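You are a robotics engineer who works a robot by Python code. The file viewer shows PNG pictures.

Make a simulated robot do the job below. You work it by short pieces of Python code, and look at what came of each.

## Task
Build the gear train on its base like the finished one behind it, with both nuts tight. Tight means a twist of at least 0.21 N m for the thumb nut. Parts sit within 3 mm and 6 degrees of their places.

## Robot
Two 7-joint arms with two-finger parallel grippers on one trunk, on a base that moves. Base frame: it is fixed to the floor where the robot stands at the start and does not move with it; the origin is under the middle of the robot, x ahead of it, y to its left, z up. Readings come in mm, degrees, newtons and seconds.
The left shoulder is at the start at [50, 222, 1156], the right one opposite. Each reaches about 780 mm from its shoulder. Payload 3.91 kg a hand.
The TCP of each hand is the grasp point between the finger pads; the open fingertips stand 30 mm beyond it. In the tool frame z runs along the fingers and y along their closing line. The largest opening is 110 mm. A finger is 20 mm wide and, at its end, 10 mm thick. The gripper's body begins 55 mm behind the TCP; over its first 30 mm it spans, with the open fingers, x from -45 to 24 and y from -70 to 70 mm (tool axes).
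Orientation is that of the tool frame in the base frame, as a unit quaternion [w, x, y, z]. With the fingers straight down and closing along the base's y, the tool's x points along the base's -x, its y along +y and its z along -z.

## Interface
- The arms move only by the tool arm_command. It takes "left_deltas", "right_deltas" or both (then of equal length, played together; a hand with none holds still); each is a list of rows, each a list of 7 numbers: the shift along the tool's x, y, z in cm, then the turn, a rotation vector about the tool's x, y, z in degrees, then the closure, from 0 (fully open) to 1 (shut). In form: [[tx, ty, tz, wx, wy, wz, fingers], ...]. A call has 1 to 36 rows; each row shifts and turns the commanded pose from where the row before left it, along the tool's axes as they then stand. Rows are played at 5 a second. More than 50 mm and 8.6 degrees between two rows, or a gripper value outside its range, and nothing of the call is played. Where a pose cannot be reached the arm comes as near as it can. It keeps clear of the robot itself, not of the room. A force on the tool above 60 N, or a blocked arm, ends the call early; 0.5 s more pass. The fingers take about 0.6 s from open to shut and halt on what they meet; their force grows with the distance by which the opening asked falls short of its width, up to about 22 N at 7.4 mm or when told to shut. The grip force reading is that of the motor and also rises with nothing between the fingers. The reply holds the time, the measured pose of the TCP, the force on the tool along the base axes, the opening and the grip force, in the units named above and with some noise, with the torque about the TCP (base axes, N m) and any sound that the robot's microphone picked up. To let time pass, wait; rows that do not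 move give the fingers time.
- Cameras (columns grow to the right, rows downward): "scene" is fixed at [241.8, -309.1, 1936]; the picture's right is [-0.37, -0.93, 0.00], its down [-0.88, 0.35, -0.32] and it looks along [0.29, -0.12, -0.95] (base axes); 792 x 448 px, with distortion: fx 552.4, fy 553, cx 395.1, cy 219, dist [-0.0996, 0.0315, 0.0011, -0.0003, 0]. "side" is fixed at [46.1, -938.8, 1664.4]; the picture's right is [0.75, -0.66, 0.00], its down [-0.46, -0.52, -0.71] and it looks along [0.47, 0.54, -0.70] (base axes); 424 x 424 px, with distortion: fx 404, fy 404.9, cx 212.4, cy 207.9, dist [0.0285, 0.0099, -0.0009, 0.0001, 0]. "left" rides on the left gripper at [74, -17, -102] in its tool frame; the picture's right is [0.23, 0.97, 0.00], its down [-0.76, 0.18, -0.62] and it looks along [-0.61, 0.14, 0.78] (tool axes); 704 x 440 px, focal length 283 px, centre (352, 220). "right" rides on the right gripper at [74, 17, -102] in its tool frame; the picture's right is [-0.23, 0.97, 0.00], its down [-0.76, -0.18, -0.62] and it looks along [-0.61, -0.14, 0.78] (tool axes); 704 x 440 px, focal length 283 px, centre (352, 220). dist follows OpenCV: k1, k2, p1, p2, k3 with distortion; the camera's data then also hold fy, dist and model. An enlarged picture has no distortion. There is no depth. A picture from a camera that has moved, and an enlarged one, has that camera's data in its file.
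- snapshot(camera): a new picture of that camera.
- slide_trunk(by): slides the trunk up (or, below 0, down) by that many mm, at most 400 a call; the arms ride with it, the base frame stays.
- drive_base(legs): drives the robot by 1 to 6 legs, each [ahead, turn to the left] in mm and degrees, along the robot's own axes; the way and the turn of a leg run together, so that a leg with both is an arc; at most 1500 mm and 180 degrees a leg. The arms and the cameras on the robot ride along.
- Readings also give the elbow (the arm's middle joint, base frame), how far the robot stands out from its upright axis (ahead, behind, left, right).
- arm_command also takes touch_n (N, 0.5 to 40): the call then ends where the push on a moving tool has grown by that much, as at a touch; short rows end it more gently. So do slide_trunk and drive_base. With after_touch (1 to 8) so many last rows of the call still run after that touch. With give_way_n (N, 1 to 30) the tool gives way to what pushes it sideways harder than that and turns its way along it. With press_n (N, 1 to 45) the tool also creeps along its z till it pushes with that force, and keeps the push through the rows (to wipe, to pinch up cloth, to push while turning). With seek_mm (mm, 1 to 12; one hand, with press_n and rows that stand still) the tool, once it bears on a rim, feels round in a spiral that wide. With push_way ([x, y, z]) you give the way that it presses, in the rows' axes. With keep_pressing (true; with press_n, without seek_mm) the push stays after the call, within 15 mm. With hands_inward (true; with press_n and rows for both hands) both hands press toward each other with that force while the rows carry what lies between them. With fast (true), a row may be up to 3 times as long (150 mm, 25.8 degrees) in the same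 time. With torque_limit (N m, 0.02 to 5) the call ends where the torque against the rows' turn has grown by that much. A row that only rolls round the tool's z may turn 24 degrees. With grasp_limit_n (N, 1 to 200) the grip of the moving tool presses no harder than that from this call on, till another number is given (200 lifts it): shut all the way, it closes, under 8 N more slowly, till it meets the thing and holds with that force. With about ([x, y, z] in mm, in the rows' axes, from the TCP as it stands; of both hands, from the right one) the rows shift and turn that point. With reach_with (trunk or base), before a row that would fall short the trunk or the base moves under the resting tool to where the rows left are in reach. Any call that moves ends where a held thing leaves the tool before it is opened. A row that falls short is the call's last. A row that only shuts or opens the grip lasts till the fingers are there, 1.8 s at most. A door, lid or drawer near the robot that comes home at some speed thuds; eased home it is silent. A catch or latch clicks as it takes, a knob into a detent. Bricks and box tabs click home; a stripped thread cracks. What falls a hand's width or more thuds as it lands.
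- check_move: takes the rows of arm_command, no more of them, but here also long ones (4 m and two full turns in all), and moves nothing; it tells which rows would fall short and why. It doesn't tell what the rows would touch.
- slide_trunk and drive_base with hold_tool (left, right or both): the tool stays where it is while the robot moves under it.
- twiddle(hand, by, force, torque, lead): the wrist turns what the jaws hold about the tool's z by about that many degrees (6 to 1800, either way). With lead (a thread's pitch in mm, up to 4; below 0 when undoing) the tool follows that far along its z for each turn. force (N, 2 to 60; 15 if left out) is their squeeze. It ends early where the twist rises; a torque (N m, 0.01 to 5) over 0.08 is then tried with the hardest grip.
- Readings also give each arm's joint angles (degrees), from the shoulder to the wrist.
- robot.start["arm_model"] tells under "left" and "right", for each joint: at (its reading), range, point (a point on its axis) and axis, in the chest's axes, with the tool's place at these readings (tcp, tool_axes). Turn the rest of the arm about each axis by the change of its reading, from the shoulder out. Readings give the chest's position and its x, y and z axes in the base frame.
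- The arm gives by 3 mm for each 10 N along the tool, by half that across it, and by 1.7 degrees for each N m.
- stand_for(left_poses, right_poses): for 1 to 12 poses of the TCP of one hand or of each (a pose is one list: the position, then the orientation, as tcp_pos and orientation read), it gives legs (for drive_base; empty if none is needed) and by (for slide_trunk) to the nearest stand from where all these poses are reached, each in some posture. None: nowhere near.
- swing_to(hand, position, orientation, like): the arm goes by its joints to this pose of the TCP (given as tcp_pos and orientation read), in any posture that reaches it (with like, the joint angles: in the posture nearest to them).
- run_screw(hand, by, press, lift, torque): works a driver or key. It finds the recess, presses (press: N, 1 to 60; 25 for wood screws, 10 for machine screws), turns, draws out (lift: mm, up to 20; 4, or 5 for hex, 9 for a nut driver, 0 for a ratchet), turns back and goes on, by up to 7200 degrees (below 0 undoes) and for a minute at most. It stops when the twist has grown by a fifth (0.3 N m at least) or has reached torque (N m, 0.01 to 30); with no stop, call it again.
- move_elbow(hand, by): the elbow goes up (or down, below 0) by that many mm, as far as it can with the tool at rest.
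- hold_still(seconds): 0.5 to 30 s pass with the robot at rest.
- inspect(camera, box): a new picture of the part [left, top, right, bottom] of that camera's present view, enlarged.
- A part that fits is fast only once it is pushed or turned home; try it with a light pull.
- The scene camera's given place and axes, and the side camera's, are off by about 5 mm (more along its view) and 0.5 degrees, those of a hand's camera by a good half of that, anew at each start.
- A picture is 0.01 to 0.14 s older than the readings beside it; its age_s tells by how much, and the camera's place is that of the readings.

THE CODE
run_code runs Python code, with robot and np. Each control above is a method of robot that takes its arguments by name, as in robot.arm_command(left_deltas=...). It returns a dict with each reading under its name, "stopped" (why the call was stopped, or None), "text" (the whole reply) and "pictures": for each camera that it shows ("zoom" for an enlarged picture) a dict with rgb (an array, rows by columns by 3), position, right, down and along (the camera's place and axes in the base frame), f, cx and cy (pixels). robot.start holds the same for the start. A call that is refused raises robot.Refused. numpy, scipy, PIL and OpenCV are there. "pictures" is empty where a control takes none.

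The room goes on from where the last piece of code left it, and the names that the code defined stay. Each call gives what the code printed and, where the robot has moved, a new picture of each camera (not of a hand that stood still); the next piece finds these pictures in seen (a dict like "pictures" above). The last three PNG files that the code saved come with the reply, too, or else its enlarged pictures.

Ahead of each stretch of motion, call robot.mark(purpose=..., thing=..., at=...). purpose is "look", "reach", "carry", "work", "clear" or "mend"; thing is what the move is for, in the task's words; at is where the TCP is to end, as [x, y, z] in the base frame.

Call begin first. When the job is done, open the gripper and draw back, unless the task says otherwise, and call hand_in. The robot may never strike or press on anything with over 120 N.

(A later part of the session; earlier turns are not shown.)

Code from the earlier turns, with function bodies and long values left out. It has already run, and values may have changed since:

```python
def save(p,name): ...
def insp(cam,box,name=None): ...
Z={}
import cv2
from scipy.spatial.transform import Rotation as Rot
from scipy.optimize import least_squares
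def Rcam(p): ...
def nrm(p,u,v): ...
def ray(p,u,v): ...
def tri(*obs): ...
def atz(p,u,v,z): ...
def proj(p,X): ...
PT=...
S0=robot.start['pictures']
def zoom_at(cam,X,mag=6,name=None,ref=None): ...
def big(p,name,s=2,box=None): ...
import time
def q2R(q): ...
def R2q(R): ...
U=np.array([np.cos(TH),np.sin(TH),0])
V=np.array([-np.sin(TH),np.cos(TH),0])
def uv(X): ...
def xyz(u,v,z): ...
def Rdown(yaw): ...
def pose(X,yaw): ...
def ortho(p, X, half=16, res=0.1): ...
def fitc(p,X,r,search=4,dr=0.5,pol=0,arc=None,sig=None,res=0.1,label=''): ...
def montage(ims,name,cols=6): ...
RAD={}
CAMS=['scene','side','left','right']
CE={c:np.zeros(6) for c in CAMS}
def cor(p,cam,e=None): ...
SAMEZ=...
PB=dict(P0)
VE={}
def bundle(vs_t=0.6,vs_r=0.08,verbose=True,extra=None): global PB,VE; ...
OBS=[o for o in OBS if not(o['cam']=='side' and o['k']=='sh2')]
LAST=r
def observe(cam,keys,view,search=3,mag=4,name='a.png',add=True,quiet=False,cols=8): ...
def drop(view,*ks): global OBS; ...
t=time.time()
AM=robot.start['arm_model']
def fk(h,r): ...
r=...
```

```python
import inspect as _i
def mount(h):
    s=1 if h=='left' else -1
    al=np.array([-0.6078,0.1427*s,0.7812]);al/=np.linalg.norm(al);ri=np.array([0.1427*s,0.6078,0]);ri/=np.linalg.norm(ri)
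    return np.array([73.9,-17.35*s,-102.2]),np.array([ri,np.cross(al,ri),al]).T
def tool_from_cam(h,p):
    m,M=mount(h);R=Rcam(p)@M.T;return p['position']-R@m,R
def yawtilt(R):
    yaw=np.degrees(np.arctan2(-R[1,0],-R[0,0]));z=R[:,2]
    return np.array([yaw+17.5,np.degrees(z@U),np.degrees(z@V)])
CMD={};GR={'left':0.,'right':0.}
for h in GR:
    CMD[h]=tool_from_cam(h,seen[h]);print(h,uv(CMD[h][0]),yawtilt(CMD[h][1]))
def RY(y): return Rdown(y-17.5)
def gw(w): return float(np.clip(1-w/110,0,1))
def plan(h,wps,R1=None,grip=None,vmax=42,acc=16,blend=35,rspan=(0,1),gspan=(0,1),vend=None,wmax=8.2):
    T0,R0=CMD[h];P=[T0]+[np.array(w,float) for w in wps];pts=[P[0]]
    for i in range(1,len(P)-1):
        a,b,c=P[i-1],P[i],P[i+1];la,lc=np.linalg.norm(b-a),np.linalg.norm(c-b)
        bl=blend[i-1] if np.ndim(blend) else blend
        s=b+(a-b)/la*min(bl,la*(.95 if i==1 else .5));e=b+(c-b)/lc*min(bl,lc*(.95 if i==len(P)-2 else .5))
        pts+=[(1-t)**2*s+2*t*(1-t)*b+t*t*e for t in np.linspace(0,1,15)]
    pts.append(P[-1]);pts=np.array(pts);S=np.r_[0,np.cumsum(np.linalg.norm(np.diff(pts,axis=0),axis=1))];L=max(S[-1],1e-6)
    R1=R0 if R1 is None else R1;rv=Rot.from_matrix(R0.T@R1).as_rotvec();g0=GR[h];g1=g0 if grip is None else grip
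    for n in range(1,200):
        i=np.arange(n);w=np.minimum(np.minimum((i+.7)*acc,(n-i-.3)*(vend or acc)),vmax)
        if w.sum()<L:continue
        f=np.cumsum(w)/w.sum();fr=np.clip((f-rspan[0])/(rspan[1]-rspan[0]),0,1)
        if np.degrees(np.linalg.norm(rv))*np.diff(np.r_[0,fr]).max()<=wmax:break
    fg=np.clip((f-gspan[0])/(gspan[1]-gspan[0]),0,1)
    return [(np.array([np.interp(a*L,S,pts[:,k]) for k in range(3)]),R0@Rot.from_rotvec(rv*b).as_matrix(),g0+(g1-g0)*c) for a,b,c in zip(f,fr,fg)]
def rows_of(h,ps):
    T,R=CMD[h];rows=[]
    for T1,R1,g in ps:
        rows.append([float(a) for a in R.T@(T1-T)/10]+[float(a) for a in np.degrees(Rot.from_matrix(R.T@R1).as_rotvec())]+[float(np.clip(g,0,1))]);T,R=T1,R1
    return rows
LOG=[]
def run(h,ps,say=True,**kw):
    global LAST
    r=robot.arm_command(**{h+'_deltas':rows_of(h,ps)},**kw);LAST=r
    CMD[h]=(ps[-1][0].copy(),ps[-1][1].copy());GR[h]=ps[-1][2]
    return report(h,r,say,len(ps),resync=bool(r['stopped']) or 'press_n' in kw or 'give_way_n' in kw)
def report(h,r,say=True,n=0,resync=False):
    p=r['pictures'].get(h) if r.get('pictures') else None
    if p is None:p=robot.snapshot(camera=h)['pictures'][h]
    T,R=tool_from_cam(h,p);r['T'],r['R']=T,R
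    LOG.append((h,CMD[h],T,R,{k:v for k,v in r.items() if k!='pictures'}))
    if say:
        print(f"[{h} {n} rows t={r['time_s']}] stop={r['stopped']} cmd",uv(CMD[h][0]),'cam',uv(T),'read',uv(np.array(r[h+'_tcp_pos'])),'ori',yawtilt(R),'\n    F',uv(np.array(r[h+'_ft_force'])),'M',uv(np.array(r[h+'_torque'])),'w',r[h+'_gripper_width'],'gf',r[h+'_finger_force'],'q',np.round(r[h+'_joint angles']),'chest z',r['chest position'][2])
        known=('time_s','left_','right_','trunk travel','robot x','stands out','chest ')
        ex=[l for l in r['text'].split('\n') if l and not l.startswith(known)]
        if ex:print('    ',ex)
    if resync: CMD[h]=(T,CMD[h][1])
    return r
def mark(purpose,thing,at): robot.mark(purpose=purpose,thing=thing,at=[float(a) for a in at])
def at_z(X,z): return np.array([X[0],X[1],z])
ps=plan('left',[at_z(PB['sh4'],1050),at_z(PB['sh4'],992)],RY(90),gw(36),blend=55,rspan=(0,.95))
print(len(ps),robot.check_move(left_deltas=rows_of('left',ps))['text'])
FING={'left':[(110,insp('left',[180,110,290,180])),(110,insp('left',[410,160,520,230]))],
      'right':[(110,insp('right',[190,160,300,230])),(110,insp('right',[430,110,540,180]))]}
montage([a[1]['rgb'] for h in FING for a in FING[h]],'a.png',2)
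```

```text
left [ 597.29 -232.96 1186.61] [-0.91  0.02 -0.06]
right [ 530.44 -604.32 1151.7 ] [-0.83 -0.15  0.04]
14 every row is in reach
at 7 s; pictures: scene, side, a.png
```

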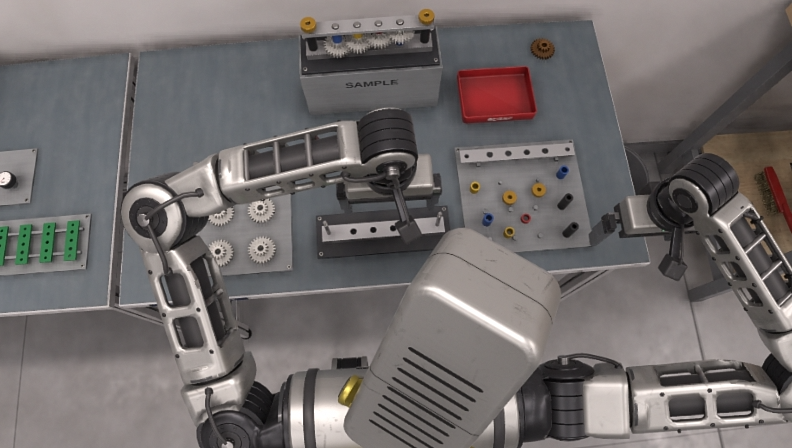

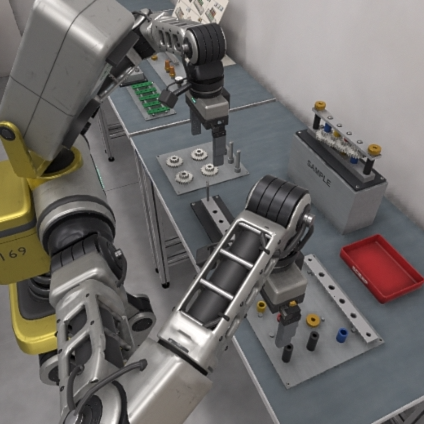

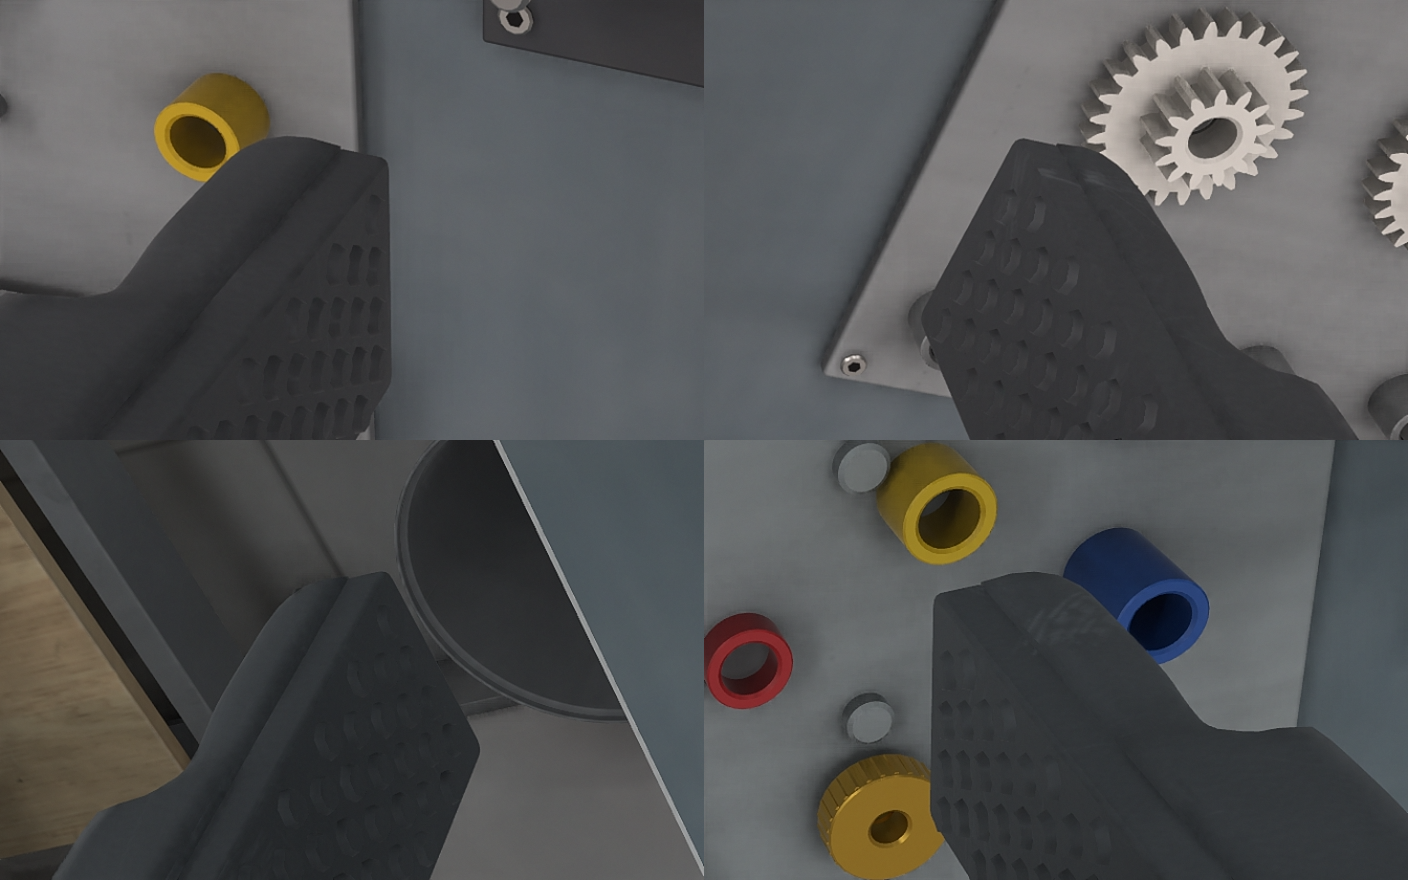

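```python
mark('reach','shaft',at_z(PB['sh4'],992))
r=run('left',ps)
observe('left',['sh4','sh3','sh2','ls3','ls2','g4','g3','bs1','bs4','stL','h1','h2'],'left2',name='a.png',mag=3,search=4)
```

```text
[left 14 rows t=10.0] stop=None cmd [793.05 -10.96 992.  ] cam [793.18 -11.11 992.27] read [794.34 -11.57 992.5 ] ori [90.14 -0.12 -0.29] 
    F [ 0.22 -0.04  0.2 ] M [0.03 0.01 0.02] w 37.8 gf 0.1 q [ 103.   37. -106.   76.  -78.   84.  -51.] chest z 1156.5
     ["left joints allow a turn about the tool's z of: [120.0, -230.0]"]
sh4 [-1.   -1.31] 4.55 | sh3 [-1.   -0.98] 4.55 | sh2 [-0.69 -4.09] 4.55 | ls3 [-0.83 -1.57] 1.73 | ls2 [-1.68 -1.61] 1.73 | g4 [-1.64 -1.39] 6.1 | g3 [-1.55 -1.08] 6.06 | bs1 [-1.51 -1.88] 1.73 | bs4 [-1.78 -1.91] 1.73 | stL out of view
h1 out of view
h2 out of view
at 10 s; pictures: scene, left, side, a.png
```

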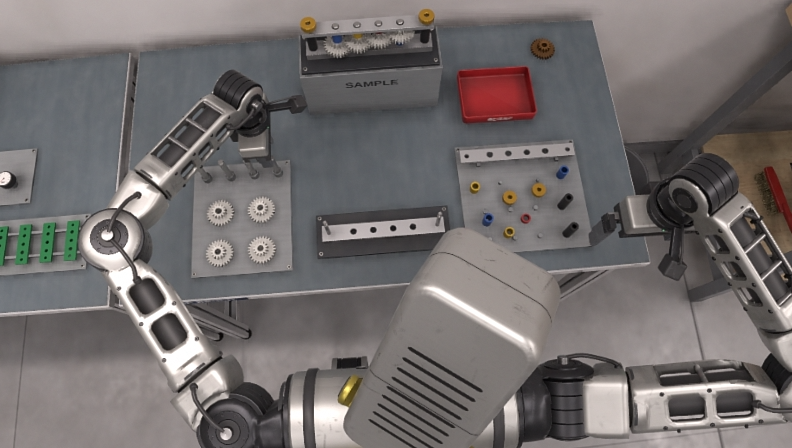

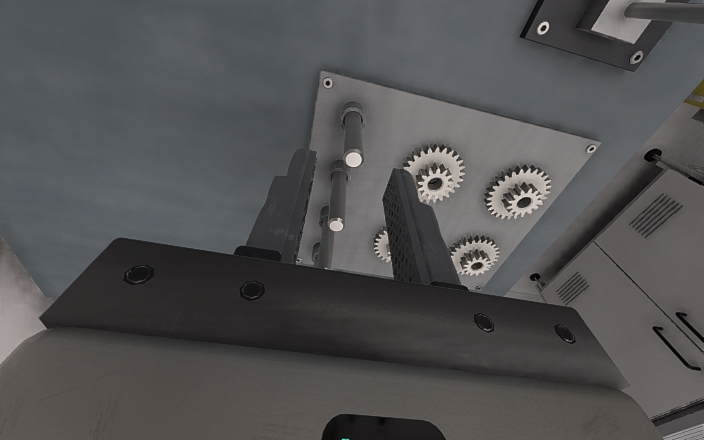

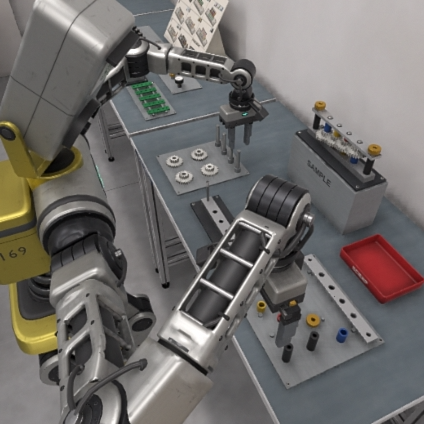

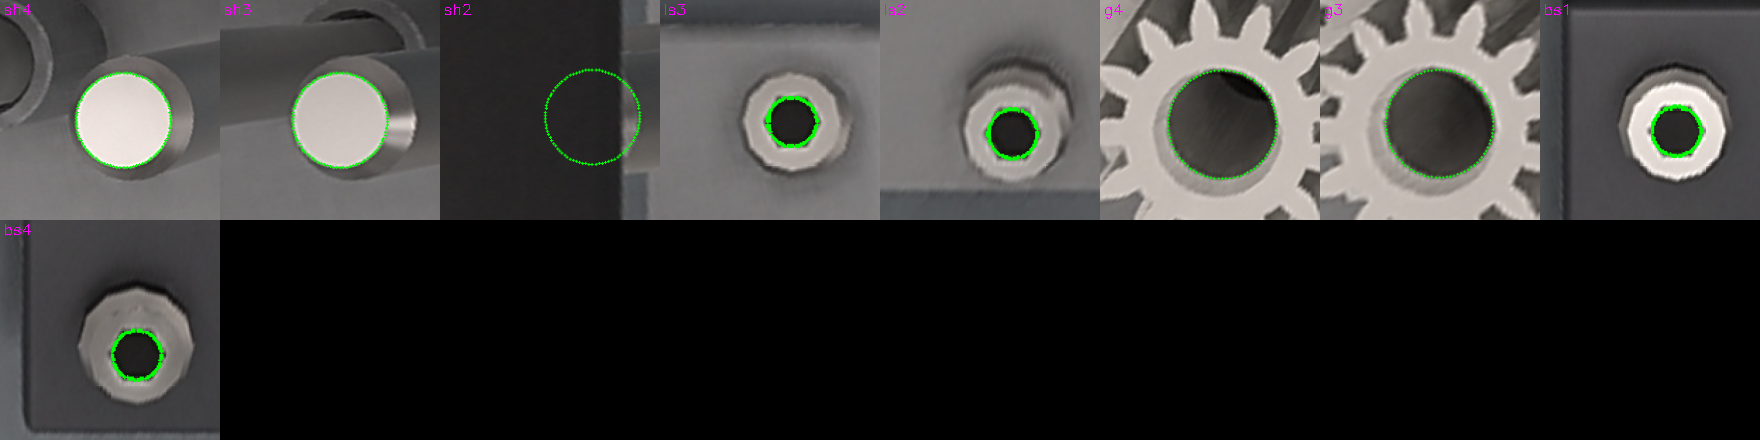

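```python
drop('left2','sh2')
FC={'left':[(0,(388,158),(1,-1)),(0,(391,387),(-1,-1)),(1,(313,137),(1,1)),(1,(217,330),(-1,1))],
    'right':[(0,(391,131),(1,-1)),(0,(482,309),(-1,-1)),(1,(230,153),(1,1)),(1,(227,383),(-1,1))]}
def toolcam(h,p,e=None):
    m,M=mount(h);q=dict(p);q['position']=m;q['right'],q['down'],q['along']=M.T;return cor(q,h,e)
for h in FC:
    def f(x):
        e=CE[h].copy();e[:3]=x[:3];o=[]
        for i,px,(sx,sy) in FC[h]:
            o+=list(proj(toolcam(h,FING[h][i][1],e),np.array([sx*x[3],sy*55,30.]))-px)
        return o
    s=least_squares(f,[0,0,0,10]);print(h,s.x,'tool shift',mount(h)[1]@s.x[:3],s.fun,'bundle',CE[h])
import types
def bundle(vs_t=0.7,vs_r=0.06,verbose=True,extra=None):
    global PB,VE
    ks=sorted({o['k'] for o in OBS});vs=sorted({o['view'] for o in OBS if o['cam'] in('left','right')})
    ci=np.array([CAMS.index(o['cam']) for o in OBS]);ki=np.array([ks.index(o['k']) for o in OBS])
    vi=np.array([vs.index(o['view']) if o['view'] in vs else len(vs) for o in OBS])
    R0=np.array([Rcam(o['p']) for o in OBS]);T0=np.array([o['p']['position'] for o in OBS]);N=np.array([nrm(o['p'],*o['px']) for o in OBS]);N/=np.linalg.norm(N,axis=1)[:,None]
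    sg=np.array([o.get('sg',0.15 if o['cam']=='side' else 0.08) for o in OBS])
    x0=np.concatenate([np.concatenate([CE[c] for c in CAMS]),np.concatenate([PB[k] for k in ks]),np.zeros(6*len(vs))])
    def un(x): return x[:24].reshape(4,6),x[24:24+3*len(ks)].reshape(-1,3),np.vstack([x[24+3*len(ks):].reshape(-1,6),np.zeros(6)])
    def err(x):
        c,P,v=un(x)
        R=Rot.from_rotvec(np.radians(v[:,3:])).as_matrix()[vi]@R0@Rot.from_rotvec(np.radians(c[:,3:])).as_matrix()[ci]
        T=T0+np.einsum('nij,nj->ni',R0,c[ci,:3])+v[vi,:3]
        q=np.einsum('nij,ni->nj',R,P[ki]-T)
        return q-N*(q*N).sum(1)[:,None]
    def res(x):
        c,P,v=un(x);out=[(err(x)/sg[:,None]).ravel()]
        out.append((c/np.array([[4,4,8,.4,.4,.4]]*2+[[2,2,3,.25,.25,.25]]*2)).ravel())
        out.append((v[:-1]/np.array([vs_t,vs_t,.4]+[vs_r]*3)).ravel())
        for g in SAMEZ:
            z=np.array([P[ks.index(k),2] for k in g]);out.append((z-z.mean())/0.08)
        if extra: out.append(extra(c,{k:P[i] for i,k in enumerate(ks)}))
        return np.concatenate(out)
    s=least_squares(res,x0,loss='soft_l1',f_scale=2.)
    c,P,v=un(s.x)
    for i,n in enumerate(CAMS):CE[n]=c[i]
    PB.update({k:P[i] for i,k in enumerate(ks)});VE={n:v[i] for i,n in enumerate(vs)}
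    e=np.linalg.norm(err(s.x),axis=1)
    if verbose:
        print('rms',np.sqrt((e**2).mean()),'worst',[(OBS[i]['view'],OBS[i]['k'],float(round(e[i],2))) for i in np.argsort(-e)[:5]])
        for n in CAMS:print(n,CE[n])
        for n in vs:print(n,uv(VE[n][:3]),uv(VE[n][3:]))
bundle()
for k in['h1','h4','sh4','sh3','g4','ls3','redA']:print(k,uv(PB[k]))
```

```text
left [ 0.43 -1.24  5.7   9.88] tool shift [-2.42  1.01  5.22] [-0.16  0.12 -0.4   2.82  2.95  1.46 -2.55 -4.84] bundle [ 0.58  0.06  1.68  0.01 -0.08  0.01]
right [-2.15 -0.8   2.94  9.77] tool shift [-0.68 -2.37  2.8 ] [-2.37 -0.12  3.13  3.16  0.03  1.1  -0.56 -3.93] bundle [-1.38 -0.53  0.05 -0.27 -0.08  0.05]
rms 0.04613056733570089 worst [('side', 'redA', 0.17), ('side', 'redB', 0.17), ('side', 'stR', 0.15), ('side', 'bs2', 0.14), ('side', 'g1', 0.12)]
scene [-5.23 -0.05 -0.18 -0.43  0.23  0.2 ]
side [-0.51 -3.64 -3.96 -0.03 -0.24  0.19]
left [ 0.    0.28  1.89 -0.   -0.13  0.06]
right [-1.25 -0.57 -0.1  -0.31 -0.13  0.1 ]
left0 [ 0.11 -0.86 -0.2 ] [-0.02  0.02 -0.04]
left1 [0.15 0.7  0.41] [-0.   -0.01  0.03]
left2 [-0.11  0.08 -0.2 ] [ 0.02  0.01 -0.  ]
right0 [-0.16  0.15  0.14] [-0.01  0.01 -0.01]
right1 [ 0.01 -0.32 -0.15] [ 0.   -0.03 -0.  ]
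h1 [ 647.67 -163.03  884.11]
h4 [ 647.68 -281.86  884.13]
sh4 [792.66 -12.27 946.33]
sh3 [792.67  37.7  946.34]
g4 [627.65  22.67 885.93]
ls3 [815.8  -30.28 868.98]
redA [ 610.03 -420.11  876.03]
at 10 s; pictures: none, as the robot has not moved
```

```python
a=insp('left',[255,125,365,195]);b=insp('left',[345,145,455,215])
FING['left']+=[(36,a),(36,b)]
def overlay_pads(h,p,w):
    im=np.clip(p['rgb']*1.6,0,255).astype(np.uint8);tc=toolcam(h,p)
    for sy in(-1,1):
        q=proj(tc,np.array([[10,sy*w/2,0],[10,sy*w/2,30],[-10,sy*w/2,30],[-10,sy*w/2,0.]]))
        cv2.polylines(im,[np.rint(q).astype(np.int32)],False,(0,255,0),1)
    return im
montage([overlay_pads('left',p,w) for w,p in FING['left']],'a.png',2)
big(zoom_at('side',CMD['left'][0]-[0,0,25],6,ref=cor(S0['side'],'side')),'b.png',2)
```

```text
at 10 s; pictures: a.png, b.png
```

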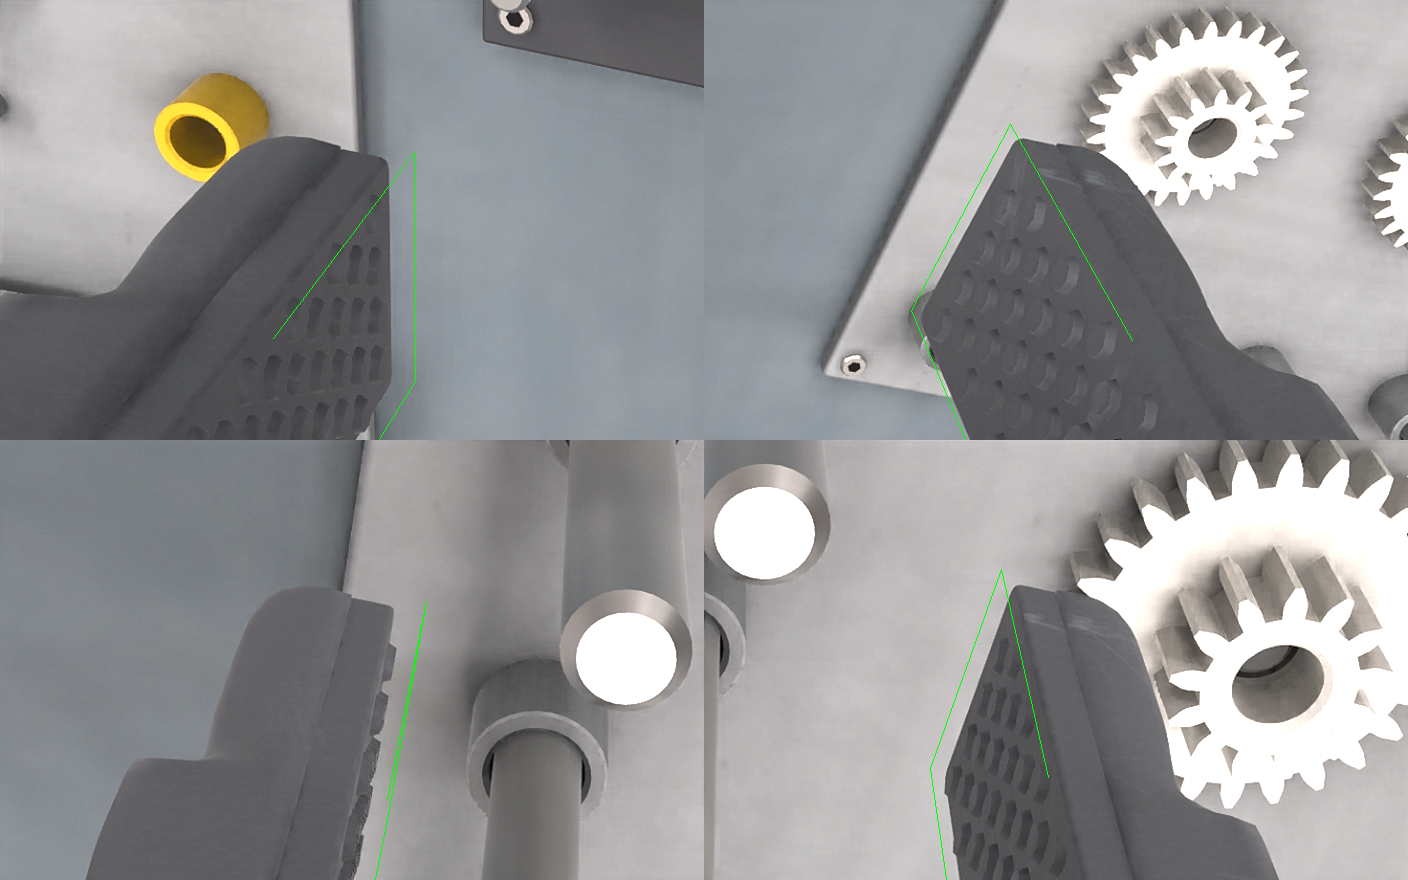

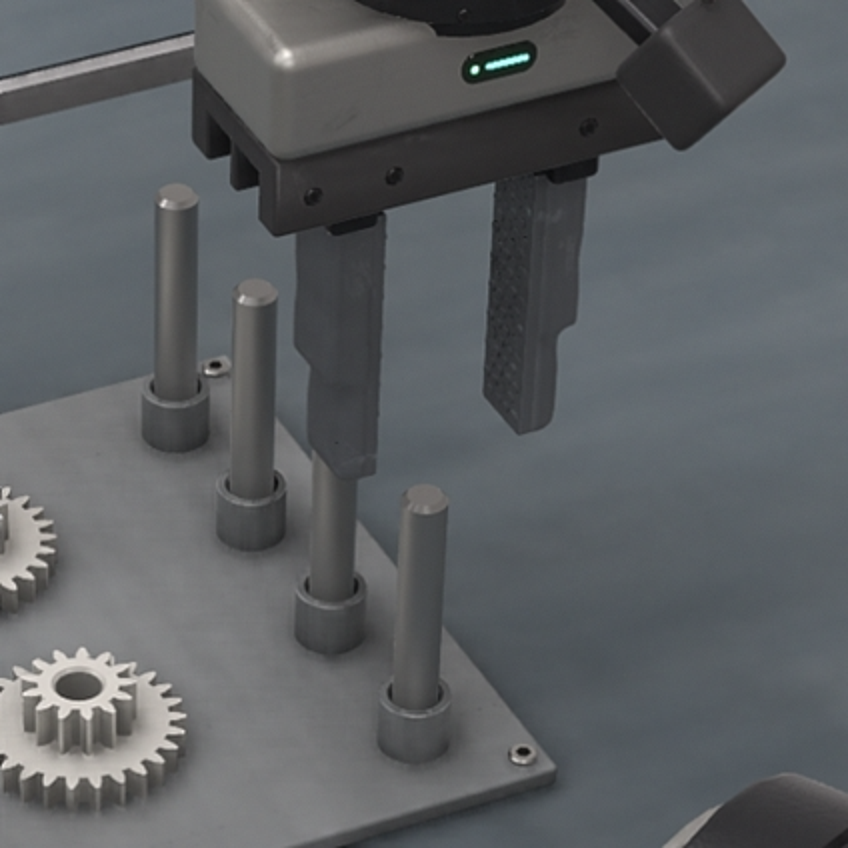

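```python
FC['left']+=[(2,(394,166),(1,-1)),(3,(310,144),(1,1)),(3,(241,338),(-1,1))]
for w2 in(36,37,37.8):
    h='left'
    def f(x):
        o=[]
        for i,px,(sx,sy) in FC[h]:
            w=110 if i<2 else w2
            o+=list(proj(toolcam(h,FING[h][i][1]),x[:3]+np.array([sx*x[3],sy*(w/2+x[4]),30.]))-px)
        return o
    s=least_squares(f,[0,0,0,10,1]);print(w2,s.x,np.abs(s.fun).max())
ps_=zoom_at('side',CMD['left'][0]-[0,0,25],6,ref=cor(S0['side'],'side'))
T,R=tool_from_cam('left',a)
for (pp,px),sx in(((a,(394,166)),(375/2-.25,474/2-.25)),((b,(310,144)),(519/2-.25,435/2-.25)),((b,(241,338)),(484/2-.25,397/2-.25))):
    pass
# near finger (toward the robot) is tool -y? print both pairings
for nm,(pp,px) in dict(A=(a,(394,166)),B=(b,(310,144))).items():
    for sx in((375/2-.25,474/2-.25),(519/2-.25,435/2-.25)):
        X,e=tri((cor(pp,'left'),*px),(cor(ps_,'side'),*sx));print(nm,R.T@(X-T),np.array(e))
```

```text
36 [-1.68 -0.22  1.01 10.17  2.11] 7.394343040828801
37 [-0.67 -0.45 -0.77 10.03  1.33] 7.394343078296856
37.8 [ 0.13 -0.63 -2.2   9.92  0.72] 7.3943425533266804
A [-17.4  -10.56  62.01] [14.55 14.55]
A [  9.89 -20.47  28.49] [0.18 0.18]
B [ 9.63 19.08 28.69] [0.06 0.06]
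B [34.71  3.32 -2.68] [10.62 10.62]
at 10 s; pictures: 105_zoom.png
```

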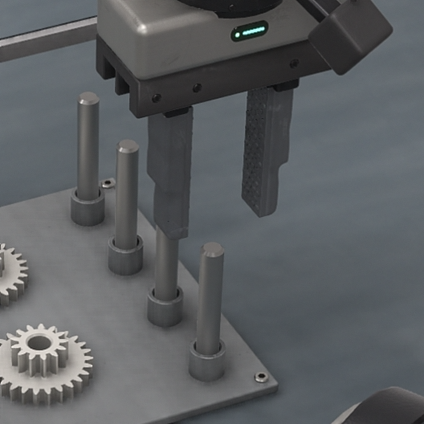

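```python
FING['left'][2]=(37.8,a);FING['left'][3]=(37.8,b)
def fing_res(c,P):
    o=[]
    for h in FC:
        for i,px,(sx,sy) in FC[h]:
            w,p=FING[h][i]
            o+=list((proj(toolcam(h,p,c[CAMS.index(h)]),np.array([sx*9.9,sy*(w/2+.82),30.]))-px)/2.5)
    return np.array(o)
bundle(extra=fing_res)
for k in PT:print(k,uv(PB[k]))
```

```text
rms 0.04594468097086539 worst [('side', 'redA', 0.17), ('side', 'redB', 0.17), ('side', 'stR', 0.15), ('side', 'bs2', 0.14), ('side', 'g1', 0.12)]
scene [-5.23  0.04  0.73 -0.45  0.23  0.13]
side [ 0.56 -2.77 -3.54 -0.05 -0.3   0.15]
left [ 0.52 -0.69  3.23  0.02 -0.09  0.01]
right [-2.04 -0.57  0.96 -0.28 -0.1   0.03]
left0 [-0.08 -1.47 -0.04] [-0.03  0.01 -0.05]
left1 [0.29 0.05 0.74] [-0.01 -0.01  0.04]
left2 [ 0.34  0.32 -0.05] [ 0.03  0.02 -0.  ]
right0 [-0.61  0.43 -0.07] [ 0.01  0.04 -0.01]
right1 [ 0.1   0.16 -0.47] [ 0.01 -0.03 -0.01]
h1 [ 647.64 -163.08  882.52]
h2 [ 647.69 -202.74  882.53]
h3 [ 647.75 -242.37  882.53]
h4 [ 647.79 -281.99  882.55]
stL [ 647.57 -114.38  954.63]
stR [ 647.84 -330.62  954.69]
bs1 [684.6  -95.39 869.42]
bs2 [ 684.93 -349.61  869.42]
bs3 [ 610.86 -349.72  869.41]
bs4 [610.52 -95.46 869.41]
sh1 [792.31 137.96 944.73]
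sh2 [792.41  87.93 944.73]
sh3 [792.47  37.92 944.74]
sh4 [792.52 -12.07 944.73]
g1 [712.33 107.84 884.34]
g2 [712.48  22.74 884.3 ]
g3 [627.28 107.77 884.3 ]
g4 [627.38  22.69 884.31]
ls1 [589.16 160.73 867.37]
ls2 [589.42 -30.45 867.35]
ls3 [815.68 -30.09 867.36]
rs1 [ 589.92 -394.8   867.39]
rs2 [ 590.25 -641.12  867.39]
rs3 [ 816.66 -640.9   867.39]
yelA [ 723.5  -417.38  884.64]
yelB [ 622.   -473.75  884.61]
bluA [ 650.7  -433.82  894.59]
bluB [ 741.51 -604.65  894.58]
redA [ 610.29 -420.36  874.49]
redB [ 650.55 -514.15  874.53]
nutA [ 695.67 -485.96  880.39]
nutB [ 707.58 -549.07  880.46]
postA [ 673.24 -594.92  915.77]
postB [ 613.18 -594.99  915.77]
br0 [ 793.17 -408.5   880.45]
br1 [ 793.25 -457.17  880.33]
br2 [ 793.33 -496.82  880.32]
br3 [ 793.34 -536.55  880.34]
br4 [ 793.43 -576.21  880.34]
br5 [ 793.53 -624.89  880.31]
sN1 [ 977.93 -113.85 1108.43]
sN2 [ 978.31 -330.13 1108.31]
sS1 [ 978.26 -162.41 1096.85]
sS4 [ 978.34 -281.47 1096.96]
at 10 s; pictures: none, as the robot has not moved
```

```python
TP={}
def true_cam(h,p,TR=None):
    T,R=TP[h] if TR is None else TR
    tc=toolcam(h,p);q=dict(tc);q['position']=T+R@tc['position']
    q['right'],q['down'],q['along']=(R@Rcam(tc)).T;return q
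NV=[2]
def locate(h,keys,name='a.png',search=2.5,setcmd=True,keep=False):
    NV[0]+=1
    ob=observe(h,keys,f'{h}{NV[0]}',search=search,mag=3,name=name,add=False,quiet=True)
    T0,R0=tool_from_cam(h,ob[0]['p'])
    def TR(x): return T0+x[:3],Rot.from_rotvec(np.radians(x[3:])).as_matrix()@R0
    def er(x):
        o=[]
        for b in ob:
            c,d=ray(true_cam(h,b['p'],TR(x)),*b['px']);q=PB[b['k']]-c;o.append(q-d*(q@d))
        return np.array(o)
    while True:
        s=least_squares(lambda x:np.r_[er(x).ravel()/.1,x/np.array([1,1,.6,.12,.12,.15])],np.zeros(6),loss='soft_l1',f_scale=1.5)
        e=np.linalg.norm(er(s.x),axis=1)
        if e.max()<.45 or len(ob)<=2:break
        print('  dropped',ob[e.argmax()]['k'],round(e.max(),2));ob.pop(e.argmax())
    TP[h]=TR(s.x)
    print('located',h,uv(TP[h][0]),yawtilt(TP[h][1]),'minus cmd',uv(TP[h][0]-CMD[h][0]),yawtilt(TP[h][1])-yawtilt(CMD[h][1]),'minus cam',uv(s.x[:3]),{b['k']:float(round(a,2)) for b,a in zip(ob,e)})
    if setcmd:CMD[h]=TP[h]
    if keep:OBS.extend(ob)
    return TP[h]
locate('left',['sh4','sh3','ls3','ls2','g4','g3','bs1','bs4'],name=None)
def still(h,g,n=1,base=None):
    T,R=CMD[h] if base is None else base[:2]
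    return [(T,R,g)]*n
tgt=at_z(PB['sh4'],935)
mark('reach','shaft',tgt)
ps=plan('left',[tgt],RY(90),gw(24),vend=8);ps+=still('left',1.,1,ps[-1])
r=run('left',ps)
locate('left',['sh3','ls3','ls2','g4','g3'],setcmd=False)
```

```text
located left [793.5  -10.74 992.27] [90.13 -0.15 -0.26] minus cmd [0.45 0.22 0.27] [ 0.13 -0.15 -0.26] minus cam [ 0.32  0.37 -0.  ] {'sh4': 0.01, 'sh3': 0.02, 'ls3': 0.01, 'ls2': 0.02, 'g4': 0.01, 'g3': 0.01, 'bs1': 0.02, 'bs4': 0.01}
[left 6 rows t=11.8] stop=None cmd [792.52 -12.07 935.  ] cam [790.12 -10.35 935.43] read [792.04 -11.25 935.2 ] ori [90.12  0.05  0.27] 
    F [-0.16 -0.16  0.3 ] M [-0.02  0.02  0.01] w 11.2 gf 22.4 q [  97.   37. -108.   77.  -82.   78.  -50.] chest z 1156.5
     ["left joints allow a turn about the tool's z of: [120.0, -220.0]"]

  dropped g3 4.04
  dropped sh3 1.25
located left [792.03 -10.71 935.7 ] [90.06  0.01  0.25] minus cmd [-0.49  1.37  0.7 ] [0.06 0.01 0.25] minus cam [ 1.9  -0.36  0.27] {'ls3': 0.02, 'ls2': 0.02, 'g4': 0.02}
at 12 s; pictures: scene, left, side, a.png
```

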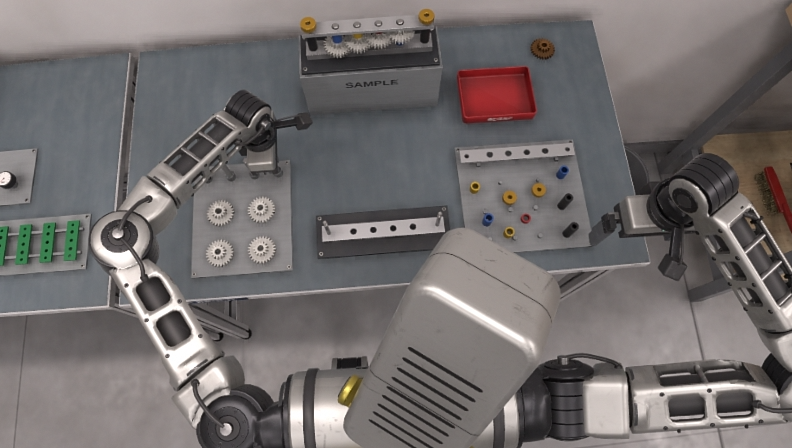

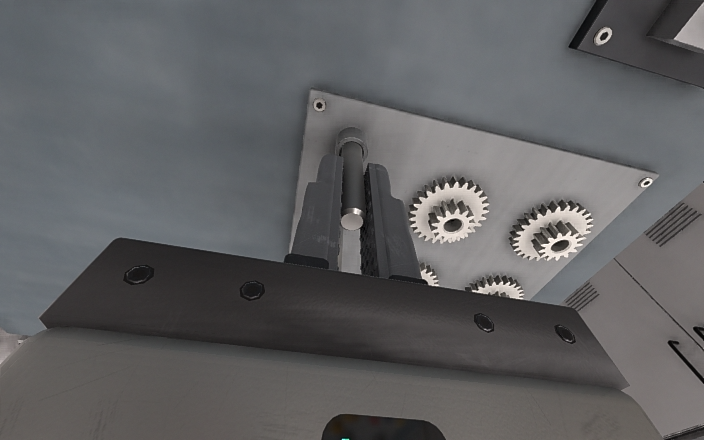

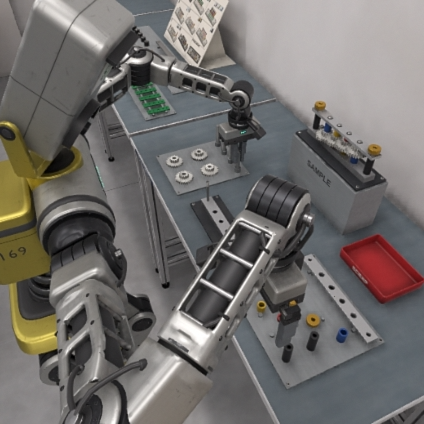

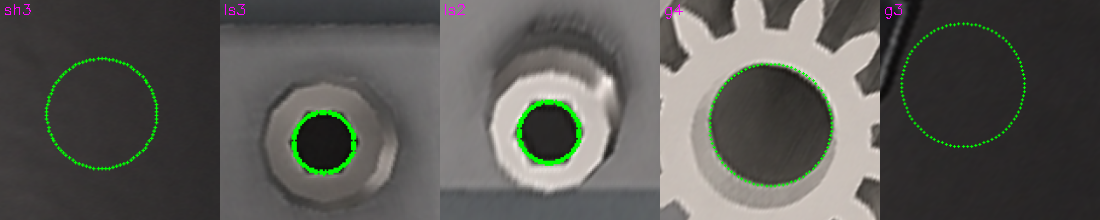

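```python
def held(h,Xt,r,dr=0,pol=0,search=2.5,arc=None,mag=4,label=''):
    # circle on the held part, near Xt (tool frame); returns its centre in the tool frame
    T,R=TP[h];ref=robot.snapshot(camera=h)['pictures'][h];X=T+R@np.array(Xt,float)
    p=true_cam(h,zoom_at(h,X,mag,ref=true_cam(h,ref)))
    f=fitc(p,X,r,search,dr,pol,arc=arc,label=label);f['t']=R.T@(f['C']-T);return f
T,R=TP['left'];top=R.T@(PB['sh4']-T);f=held('left',top,4.5,.2);print(top,f['t'],f['r'])
OFF=f['t']+R.T@np.array([0,0,-80.]);print('bottom in tool',OFF)
c=CMD['left'][0]
tgt=at_z(PB['h1'],883+10)-RY(90)@OFF
mark('carry','shaft',tgt-[0,0,27])
ps=plan('left',[at_z(c,1020),xyz(690,-160,1020),tgt],RY(90),blend=[50,40],vend=9);ps+=still('left',1.,1,ps[-1])
print([uv(p[0]) for p in ps])
r=run('left',ps)
locate('left',['h2','h3','h4','bs1','bs4'],setcmd=False)
big(zoom_at('left',PB['h1']+[0,0,15],4),'b.png',1.5)
```

```text
[ 1.33 -0.49 -9.04] [ 1.46 -0.07 -9.04] 4.503597584007333
bottom in tool [ 1.81 -0.06 70.96]
[array([792.52, -12.07, 945.5 ]), array([792.5 , -12.11, 971.01]), array([ 785.46,  -22.26, 1007.37]), array([ 764.81,  -52.06, 1019.95]), array([ 742.37,  -84.43, 1020.  ]), array([ 719.94, -116.8 , 1020.  ]), array([ 695.71, -147.05, 1015.59]), array([ 673.93, -159.54,  997.88]), array([ 659.8 , -160.91,  980.11]), array([ 651.15, -161.17,  968.67]), array([ 647.58, -161.27,  963.96]), array([ 647.58, -161.27,  963.96])]
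[left 12 rows t=14.3] stop=None cmd [ 647.58 -161.27  963.96] cam [ 646.64 -160.13  962.82] read [ 646.42 -160.97  963.9 ] ori [89.94  0.13  0.12] 
    F [ 0.16 -0.16 -0.6 ] M [ 0.   -0.01  0.01] w 11.2 gf 21.8 q [ 104.   28. -107.  109.  -81.   77.  -10.] chest z 1156.4
     ["left joints allow a turn about the tool's z of: [160.0, -200.0]"]
h3 out of view
h4 out of view

  dropped bs4 2.01
located left [ 646.58 -160.72  963.34] [90.08  0.15  0.17] minus cmd [-1.    0.55 -0.62] [0.08 0.15 0.17] minus cam [-0.05 -0.59  0.52] {'h2': 0.04, 'bs1': 0.04}
at 14 s; pictures: scene, left, side, a.png, b.png
```

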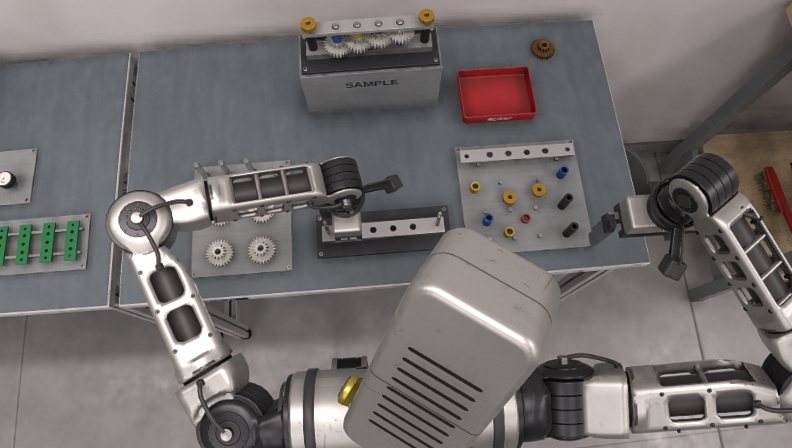

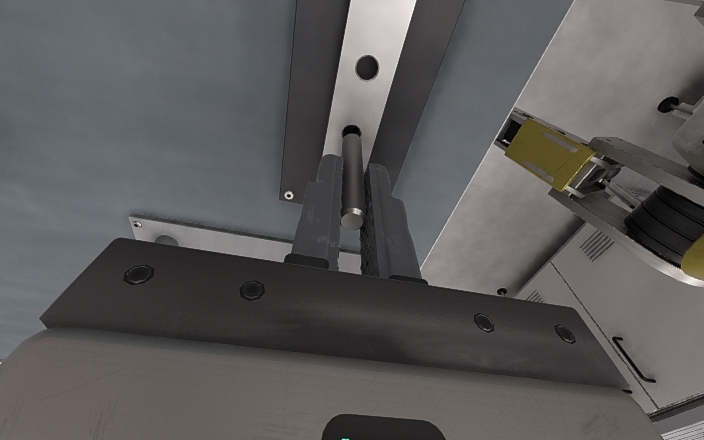

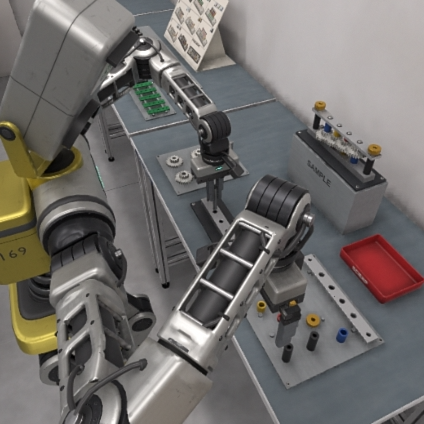

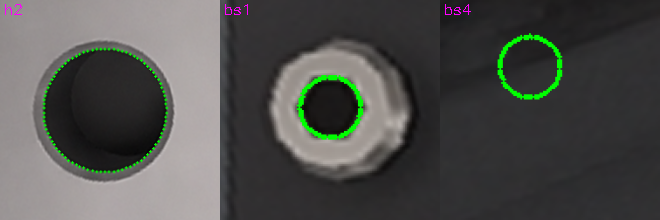

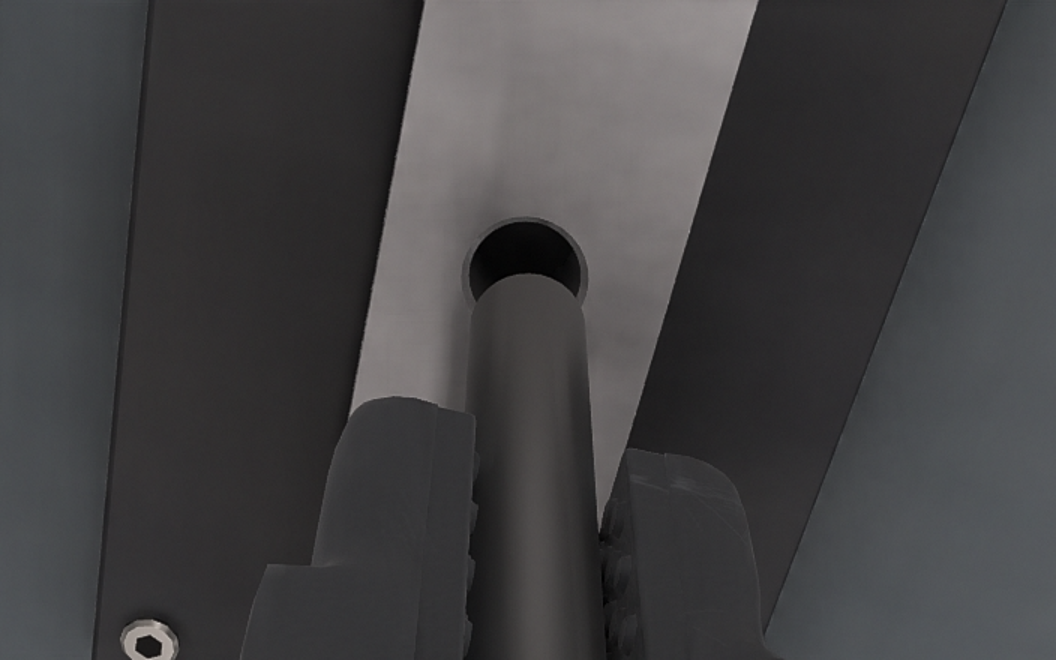

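```python
def shaft_check(hole):
    T,R=TP['left']
    ft=held('left',OFF-[0,0,80],4.5,0,label='top')
    fb=held('left',OFF-[0,0,1.5],5.95,0,arc=[(200,366)],label='bot')
    fh=held('left',R.T@(PB[hole]-T),6.04,0,1,arc=[(195,371)],label='hole')
    montage([f['vis'] for f in(ft,fb,fh)],'a.png')
    print('top',ft['t'],'bot',fb['t'],'hole-map',uv(fh['C']-PB[hole]),'hole-bot',uv(fh['C']-fb['C']),'lean',uv(fb['C']-ft['C']))
    return fh['C']-fb['C'],fb['C']-ft['C']
d,ax=shaft_check('h1')
```

```text
top [ 1.48 -0.11 -9.04] bot [ 1.62 -0.25 69.46] hole-map [-0.06  0.01  0.  ] hole-bot [  0.56  -0.93 -11.36] lean [  0.34   0.08 -78.5 ]
at 14 s; pictures: a.png
```

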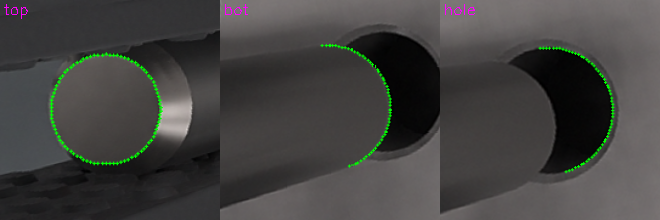

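```python
def down(h,dxy,steps,R1=None,nxy=2):
    T,R=CMD[h];R1=R if R1 is None else R1;rv=Rot.from_matrix(R.T@R1).as_rotvec();ps=[]
    for i,z in enumerate(np.cumsum(steps)):
        f=min(1,(i+1)/nxy);ps.append((T+np.array([dxy[0]*f,dxy[1]*f,-z]),R@Rot.from_rotvec(rv*f).as_matrix(),GR[h]))
    return ps
def upright(ax):
    a=ax/np.linalg.norm(ax);return Rot.from_rotvec(np.cross(a,[0,0,-1.])).as_matrix()
CMD['left']=TP['left'];T,R=TP['left'];Q=upright(ax);dd=d-(Q@R@OFF-R@OFF)
r=run('left',down('left',dd,[3,4,3,2,2,3,3,3,2,1.5,1.5,1],Q@R),touch_n=8)
locate('left',['h2','bs1'],setcmd=False,name=None)
big(zoom_at('left',PB['h1']+[0,0,15],3),'b.png',1)
```

```text
[left 12 rows t=17.5] stop=stopped in row 12 (left hand): the force on the tool changed by as much as was asked; the commanded pose now lies on the row's line, as far along as the tool got cmd [ 647.46 -161.58  934.34] cam [ 648.28 -160.92  938.64] read [ 648.38 -161.19  938.  ] ori [90.01  0.12  0.21] 
    F [0.  0.  0.3] M [-0.02  0.03 -0.01] w 11.2 gf 21.8 q [ 101.   27. -108.  109.  -84.   75.  -10.] chest z 1156.3
     ["left joints allow a turn about the tool's z of: [160.0, -180.0]", "stopped in row 12 (left hand): the force on the tool changed by as much as was asked; the commanded pose now lies on the row's line, as far along as the tool got"]

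located left [ 647.41 -161.57  938.1 ] [90.07  0.09  0.18] minus cmd [-0.87 -0.65 -0.53] [-0.    0.2   0.07] minus cam [-0.87 -0.65 -0.53] {'h2': 0.02, 'bs1': 0.03}
at 18 s; pictures: scene, left, side, b.png
```

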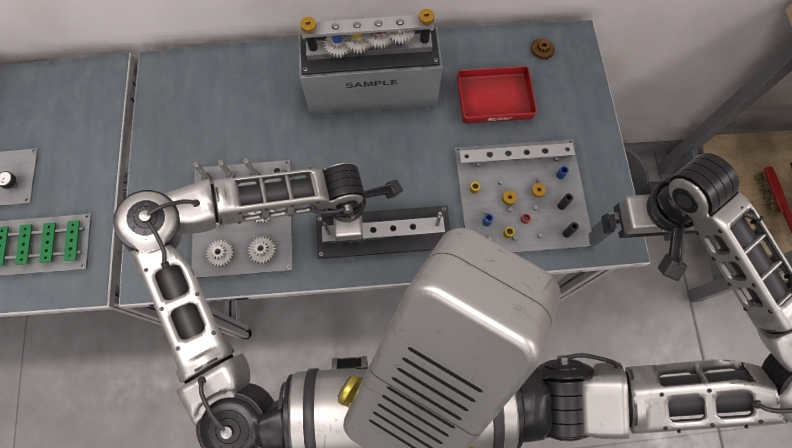

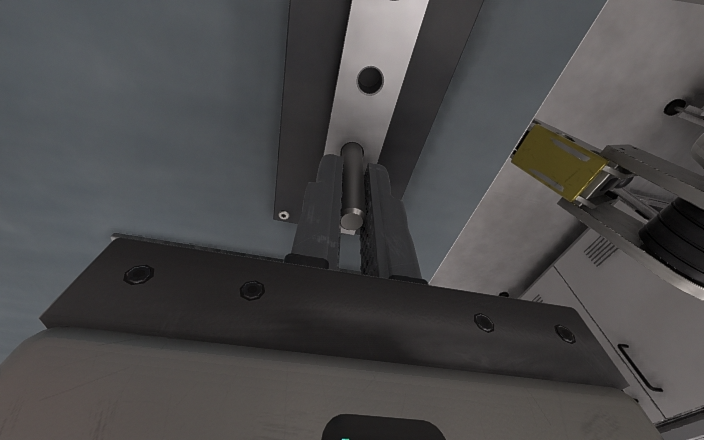

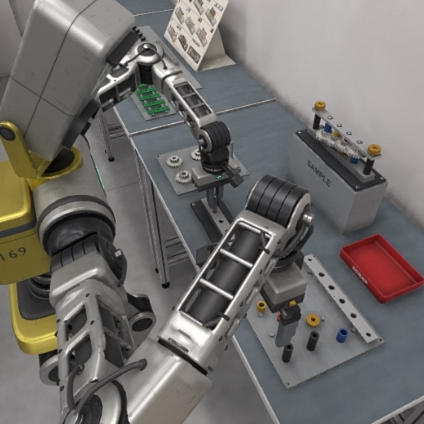

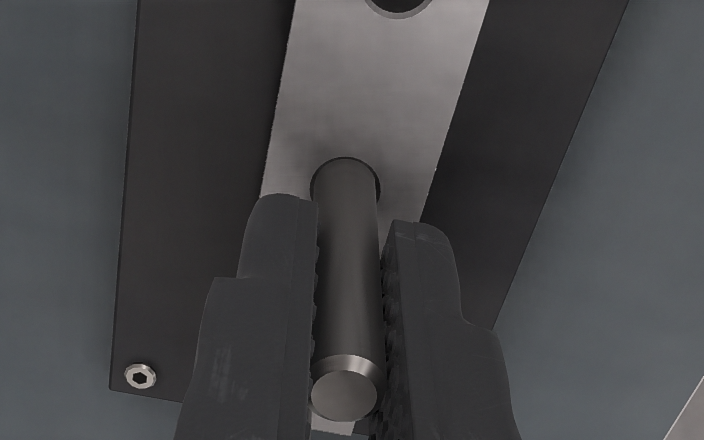

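```python
A,B=cor(Z['sc_sample'],'scene'),cor(Z['sd_sample'],'side')
for a_,b_ in(((83,343),(38,161)),((715,299),(261,371))):
    X,e=tri((A,*a_),(B,*b_))
    fa=fitc(A,X,1.73,1.2,0,1);fb=fitc(B,X,1.7,1.2,0,1);X,e=tri((A,*fa['px']),(B,*fb['px']))
    print(uv(X),e,'shaft top above screw',PB['sS1'][2]-X[2],'nut above screw',PB['sN1'][2]-X[2])
print('mine',TP['left'][0][2]+9.04-PB['bs1'][2])
f=held('left',OFF-[0,0,80],4.5,.2);print(f['t'],f['r'],uv(f['C']),uv(PB['h1']))
```

```text
[ 940.84  -94.87 1019.62] [np.float64(0.0613605613042456), np.float64(0.06136056130445678)] shaft top above screw 77.22414246574715 nut above screw 88.80433287815515
[ 941.25 -349.13 1019.73] [np.float64(0.02937948642695805), np.float64(0.029379486427022112)] shaft top above screw 77.11534523516855 nut above screw 88.69553564757655
mine 77.7178850800492
[ 1.4  -0.1  -9.04] 4.532162949755131 [ 647.5  -163.    947.14] [ 647.64 -163.08  882.52]
at 18 s; pictures: 147_zoom.png
```

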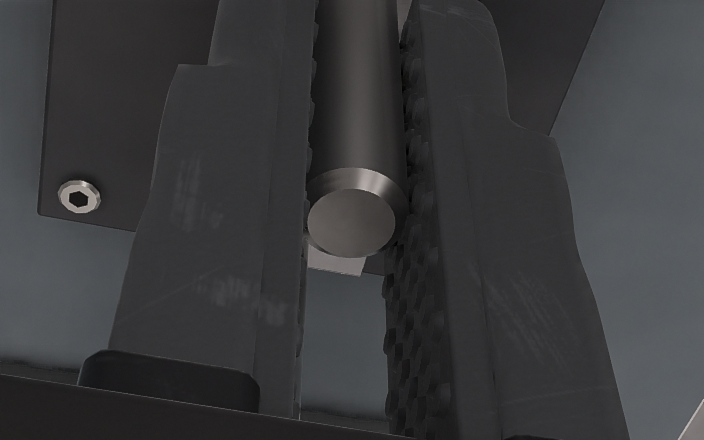

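```python
CMD['left']=TP['left']
def leave_and_reach(h,thing_old,w_open,zclear,thing,tgt,R1,w_at,zover=None,close=True,blend=(25,25),**kw):
    c=CMD[h][0];zover=zclear if zover is None else zover
    mark('clear',thing_old,c)
    run(h,still(h,gw(w_open)),say=False)
    mark('reach',thing,tgt)
    ps=plan(h,[at_z(c,zclear),at_z(tgt,zover),tgt],R1,gw(w_at),blend=list(blend),vend=9,rspan=(.2,.85),gspan=(.2,.7))
    ps+=still(h,1. if close else gw(w_at),1,ps[-1])
    return run(h,ps,**kw)
r=leave_and_reach('left','shaft',26,1010,'shaft',at_z(PB['sh3'],934.5)-xyz(.4,.6,0),RY(90),26)
locate('left',['ls3','ls2','g4','g3','g2'],setcmd=False)
```

```text
[left 14 rows t=21.8] stop=None cmd [792.07  37.32 934.5 ] cam [791.37  36.94 933.24] read [790.72  35.52 932.  ] ori [89.91 -0.09  0.01] 
    F [ 1.25 -0.65  0.  ] M [-0.01 -0.07  0.  ] w 11.3 gf 21.9 q [  97.   42. -108.   76.  -82.   78.  -56.] chest z 1156.7
     ["left joints allow a turn about the tool's z of: [110.0, -230.0]"]
ls3 out of view
ls2 out of view

located left [791.58  36.61 932.82] [90.   -0.03  0.06] minus cmd [-0.49 -0.71 -1.68] [-0.   -0.03  0.06] minus cam [ 0.21 -0.32 -0.42] {'g4': 0.04, 'g3': 0.03, 'g2': 0.01}
at 22 s; pictures: scene, left, side, a.png
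```

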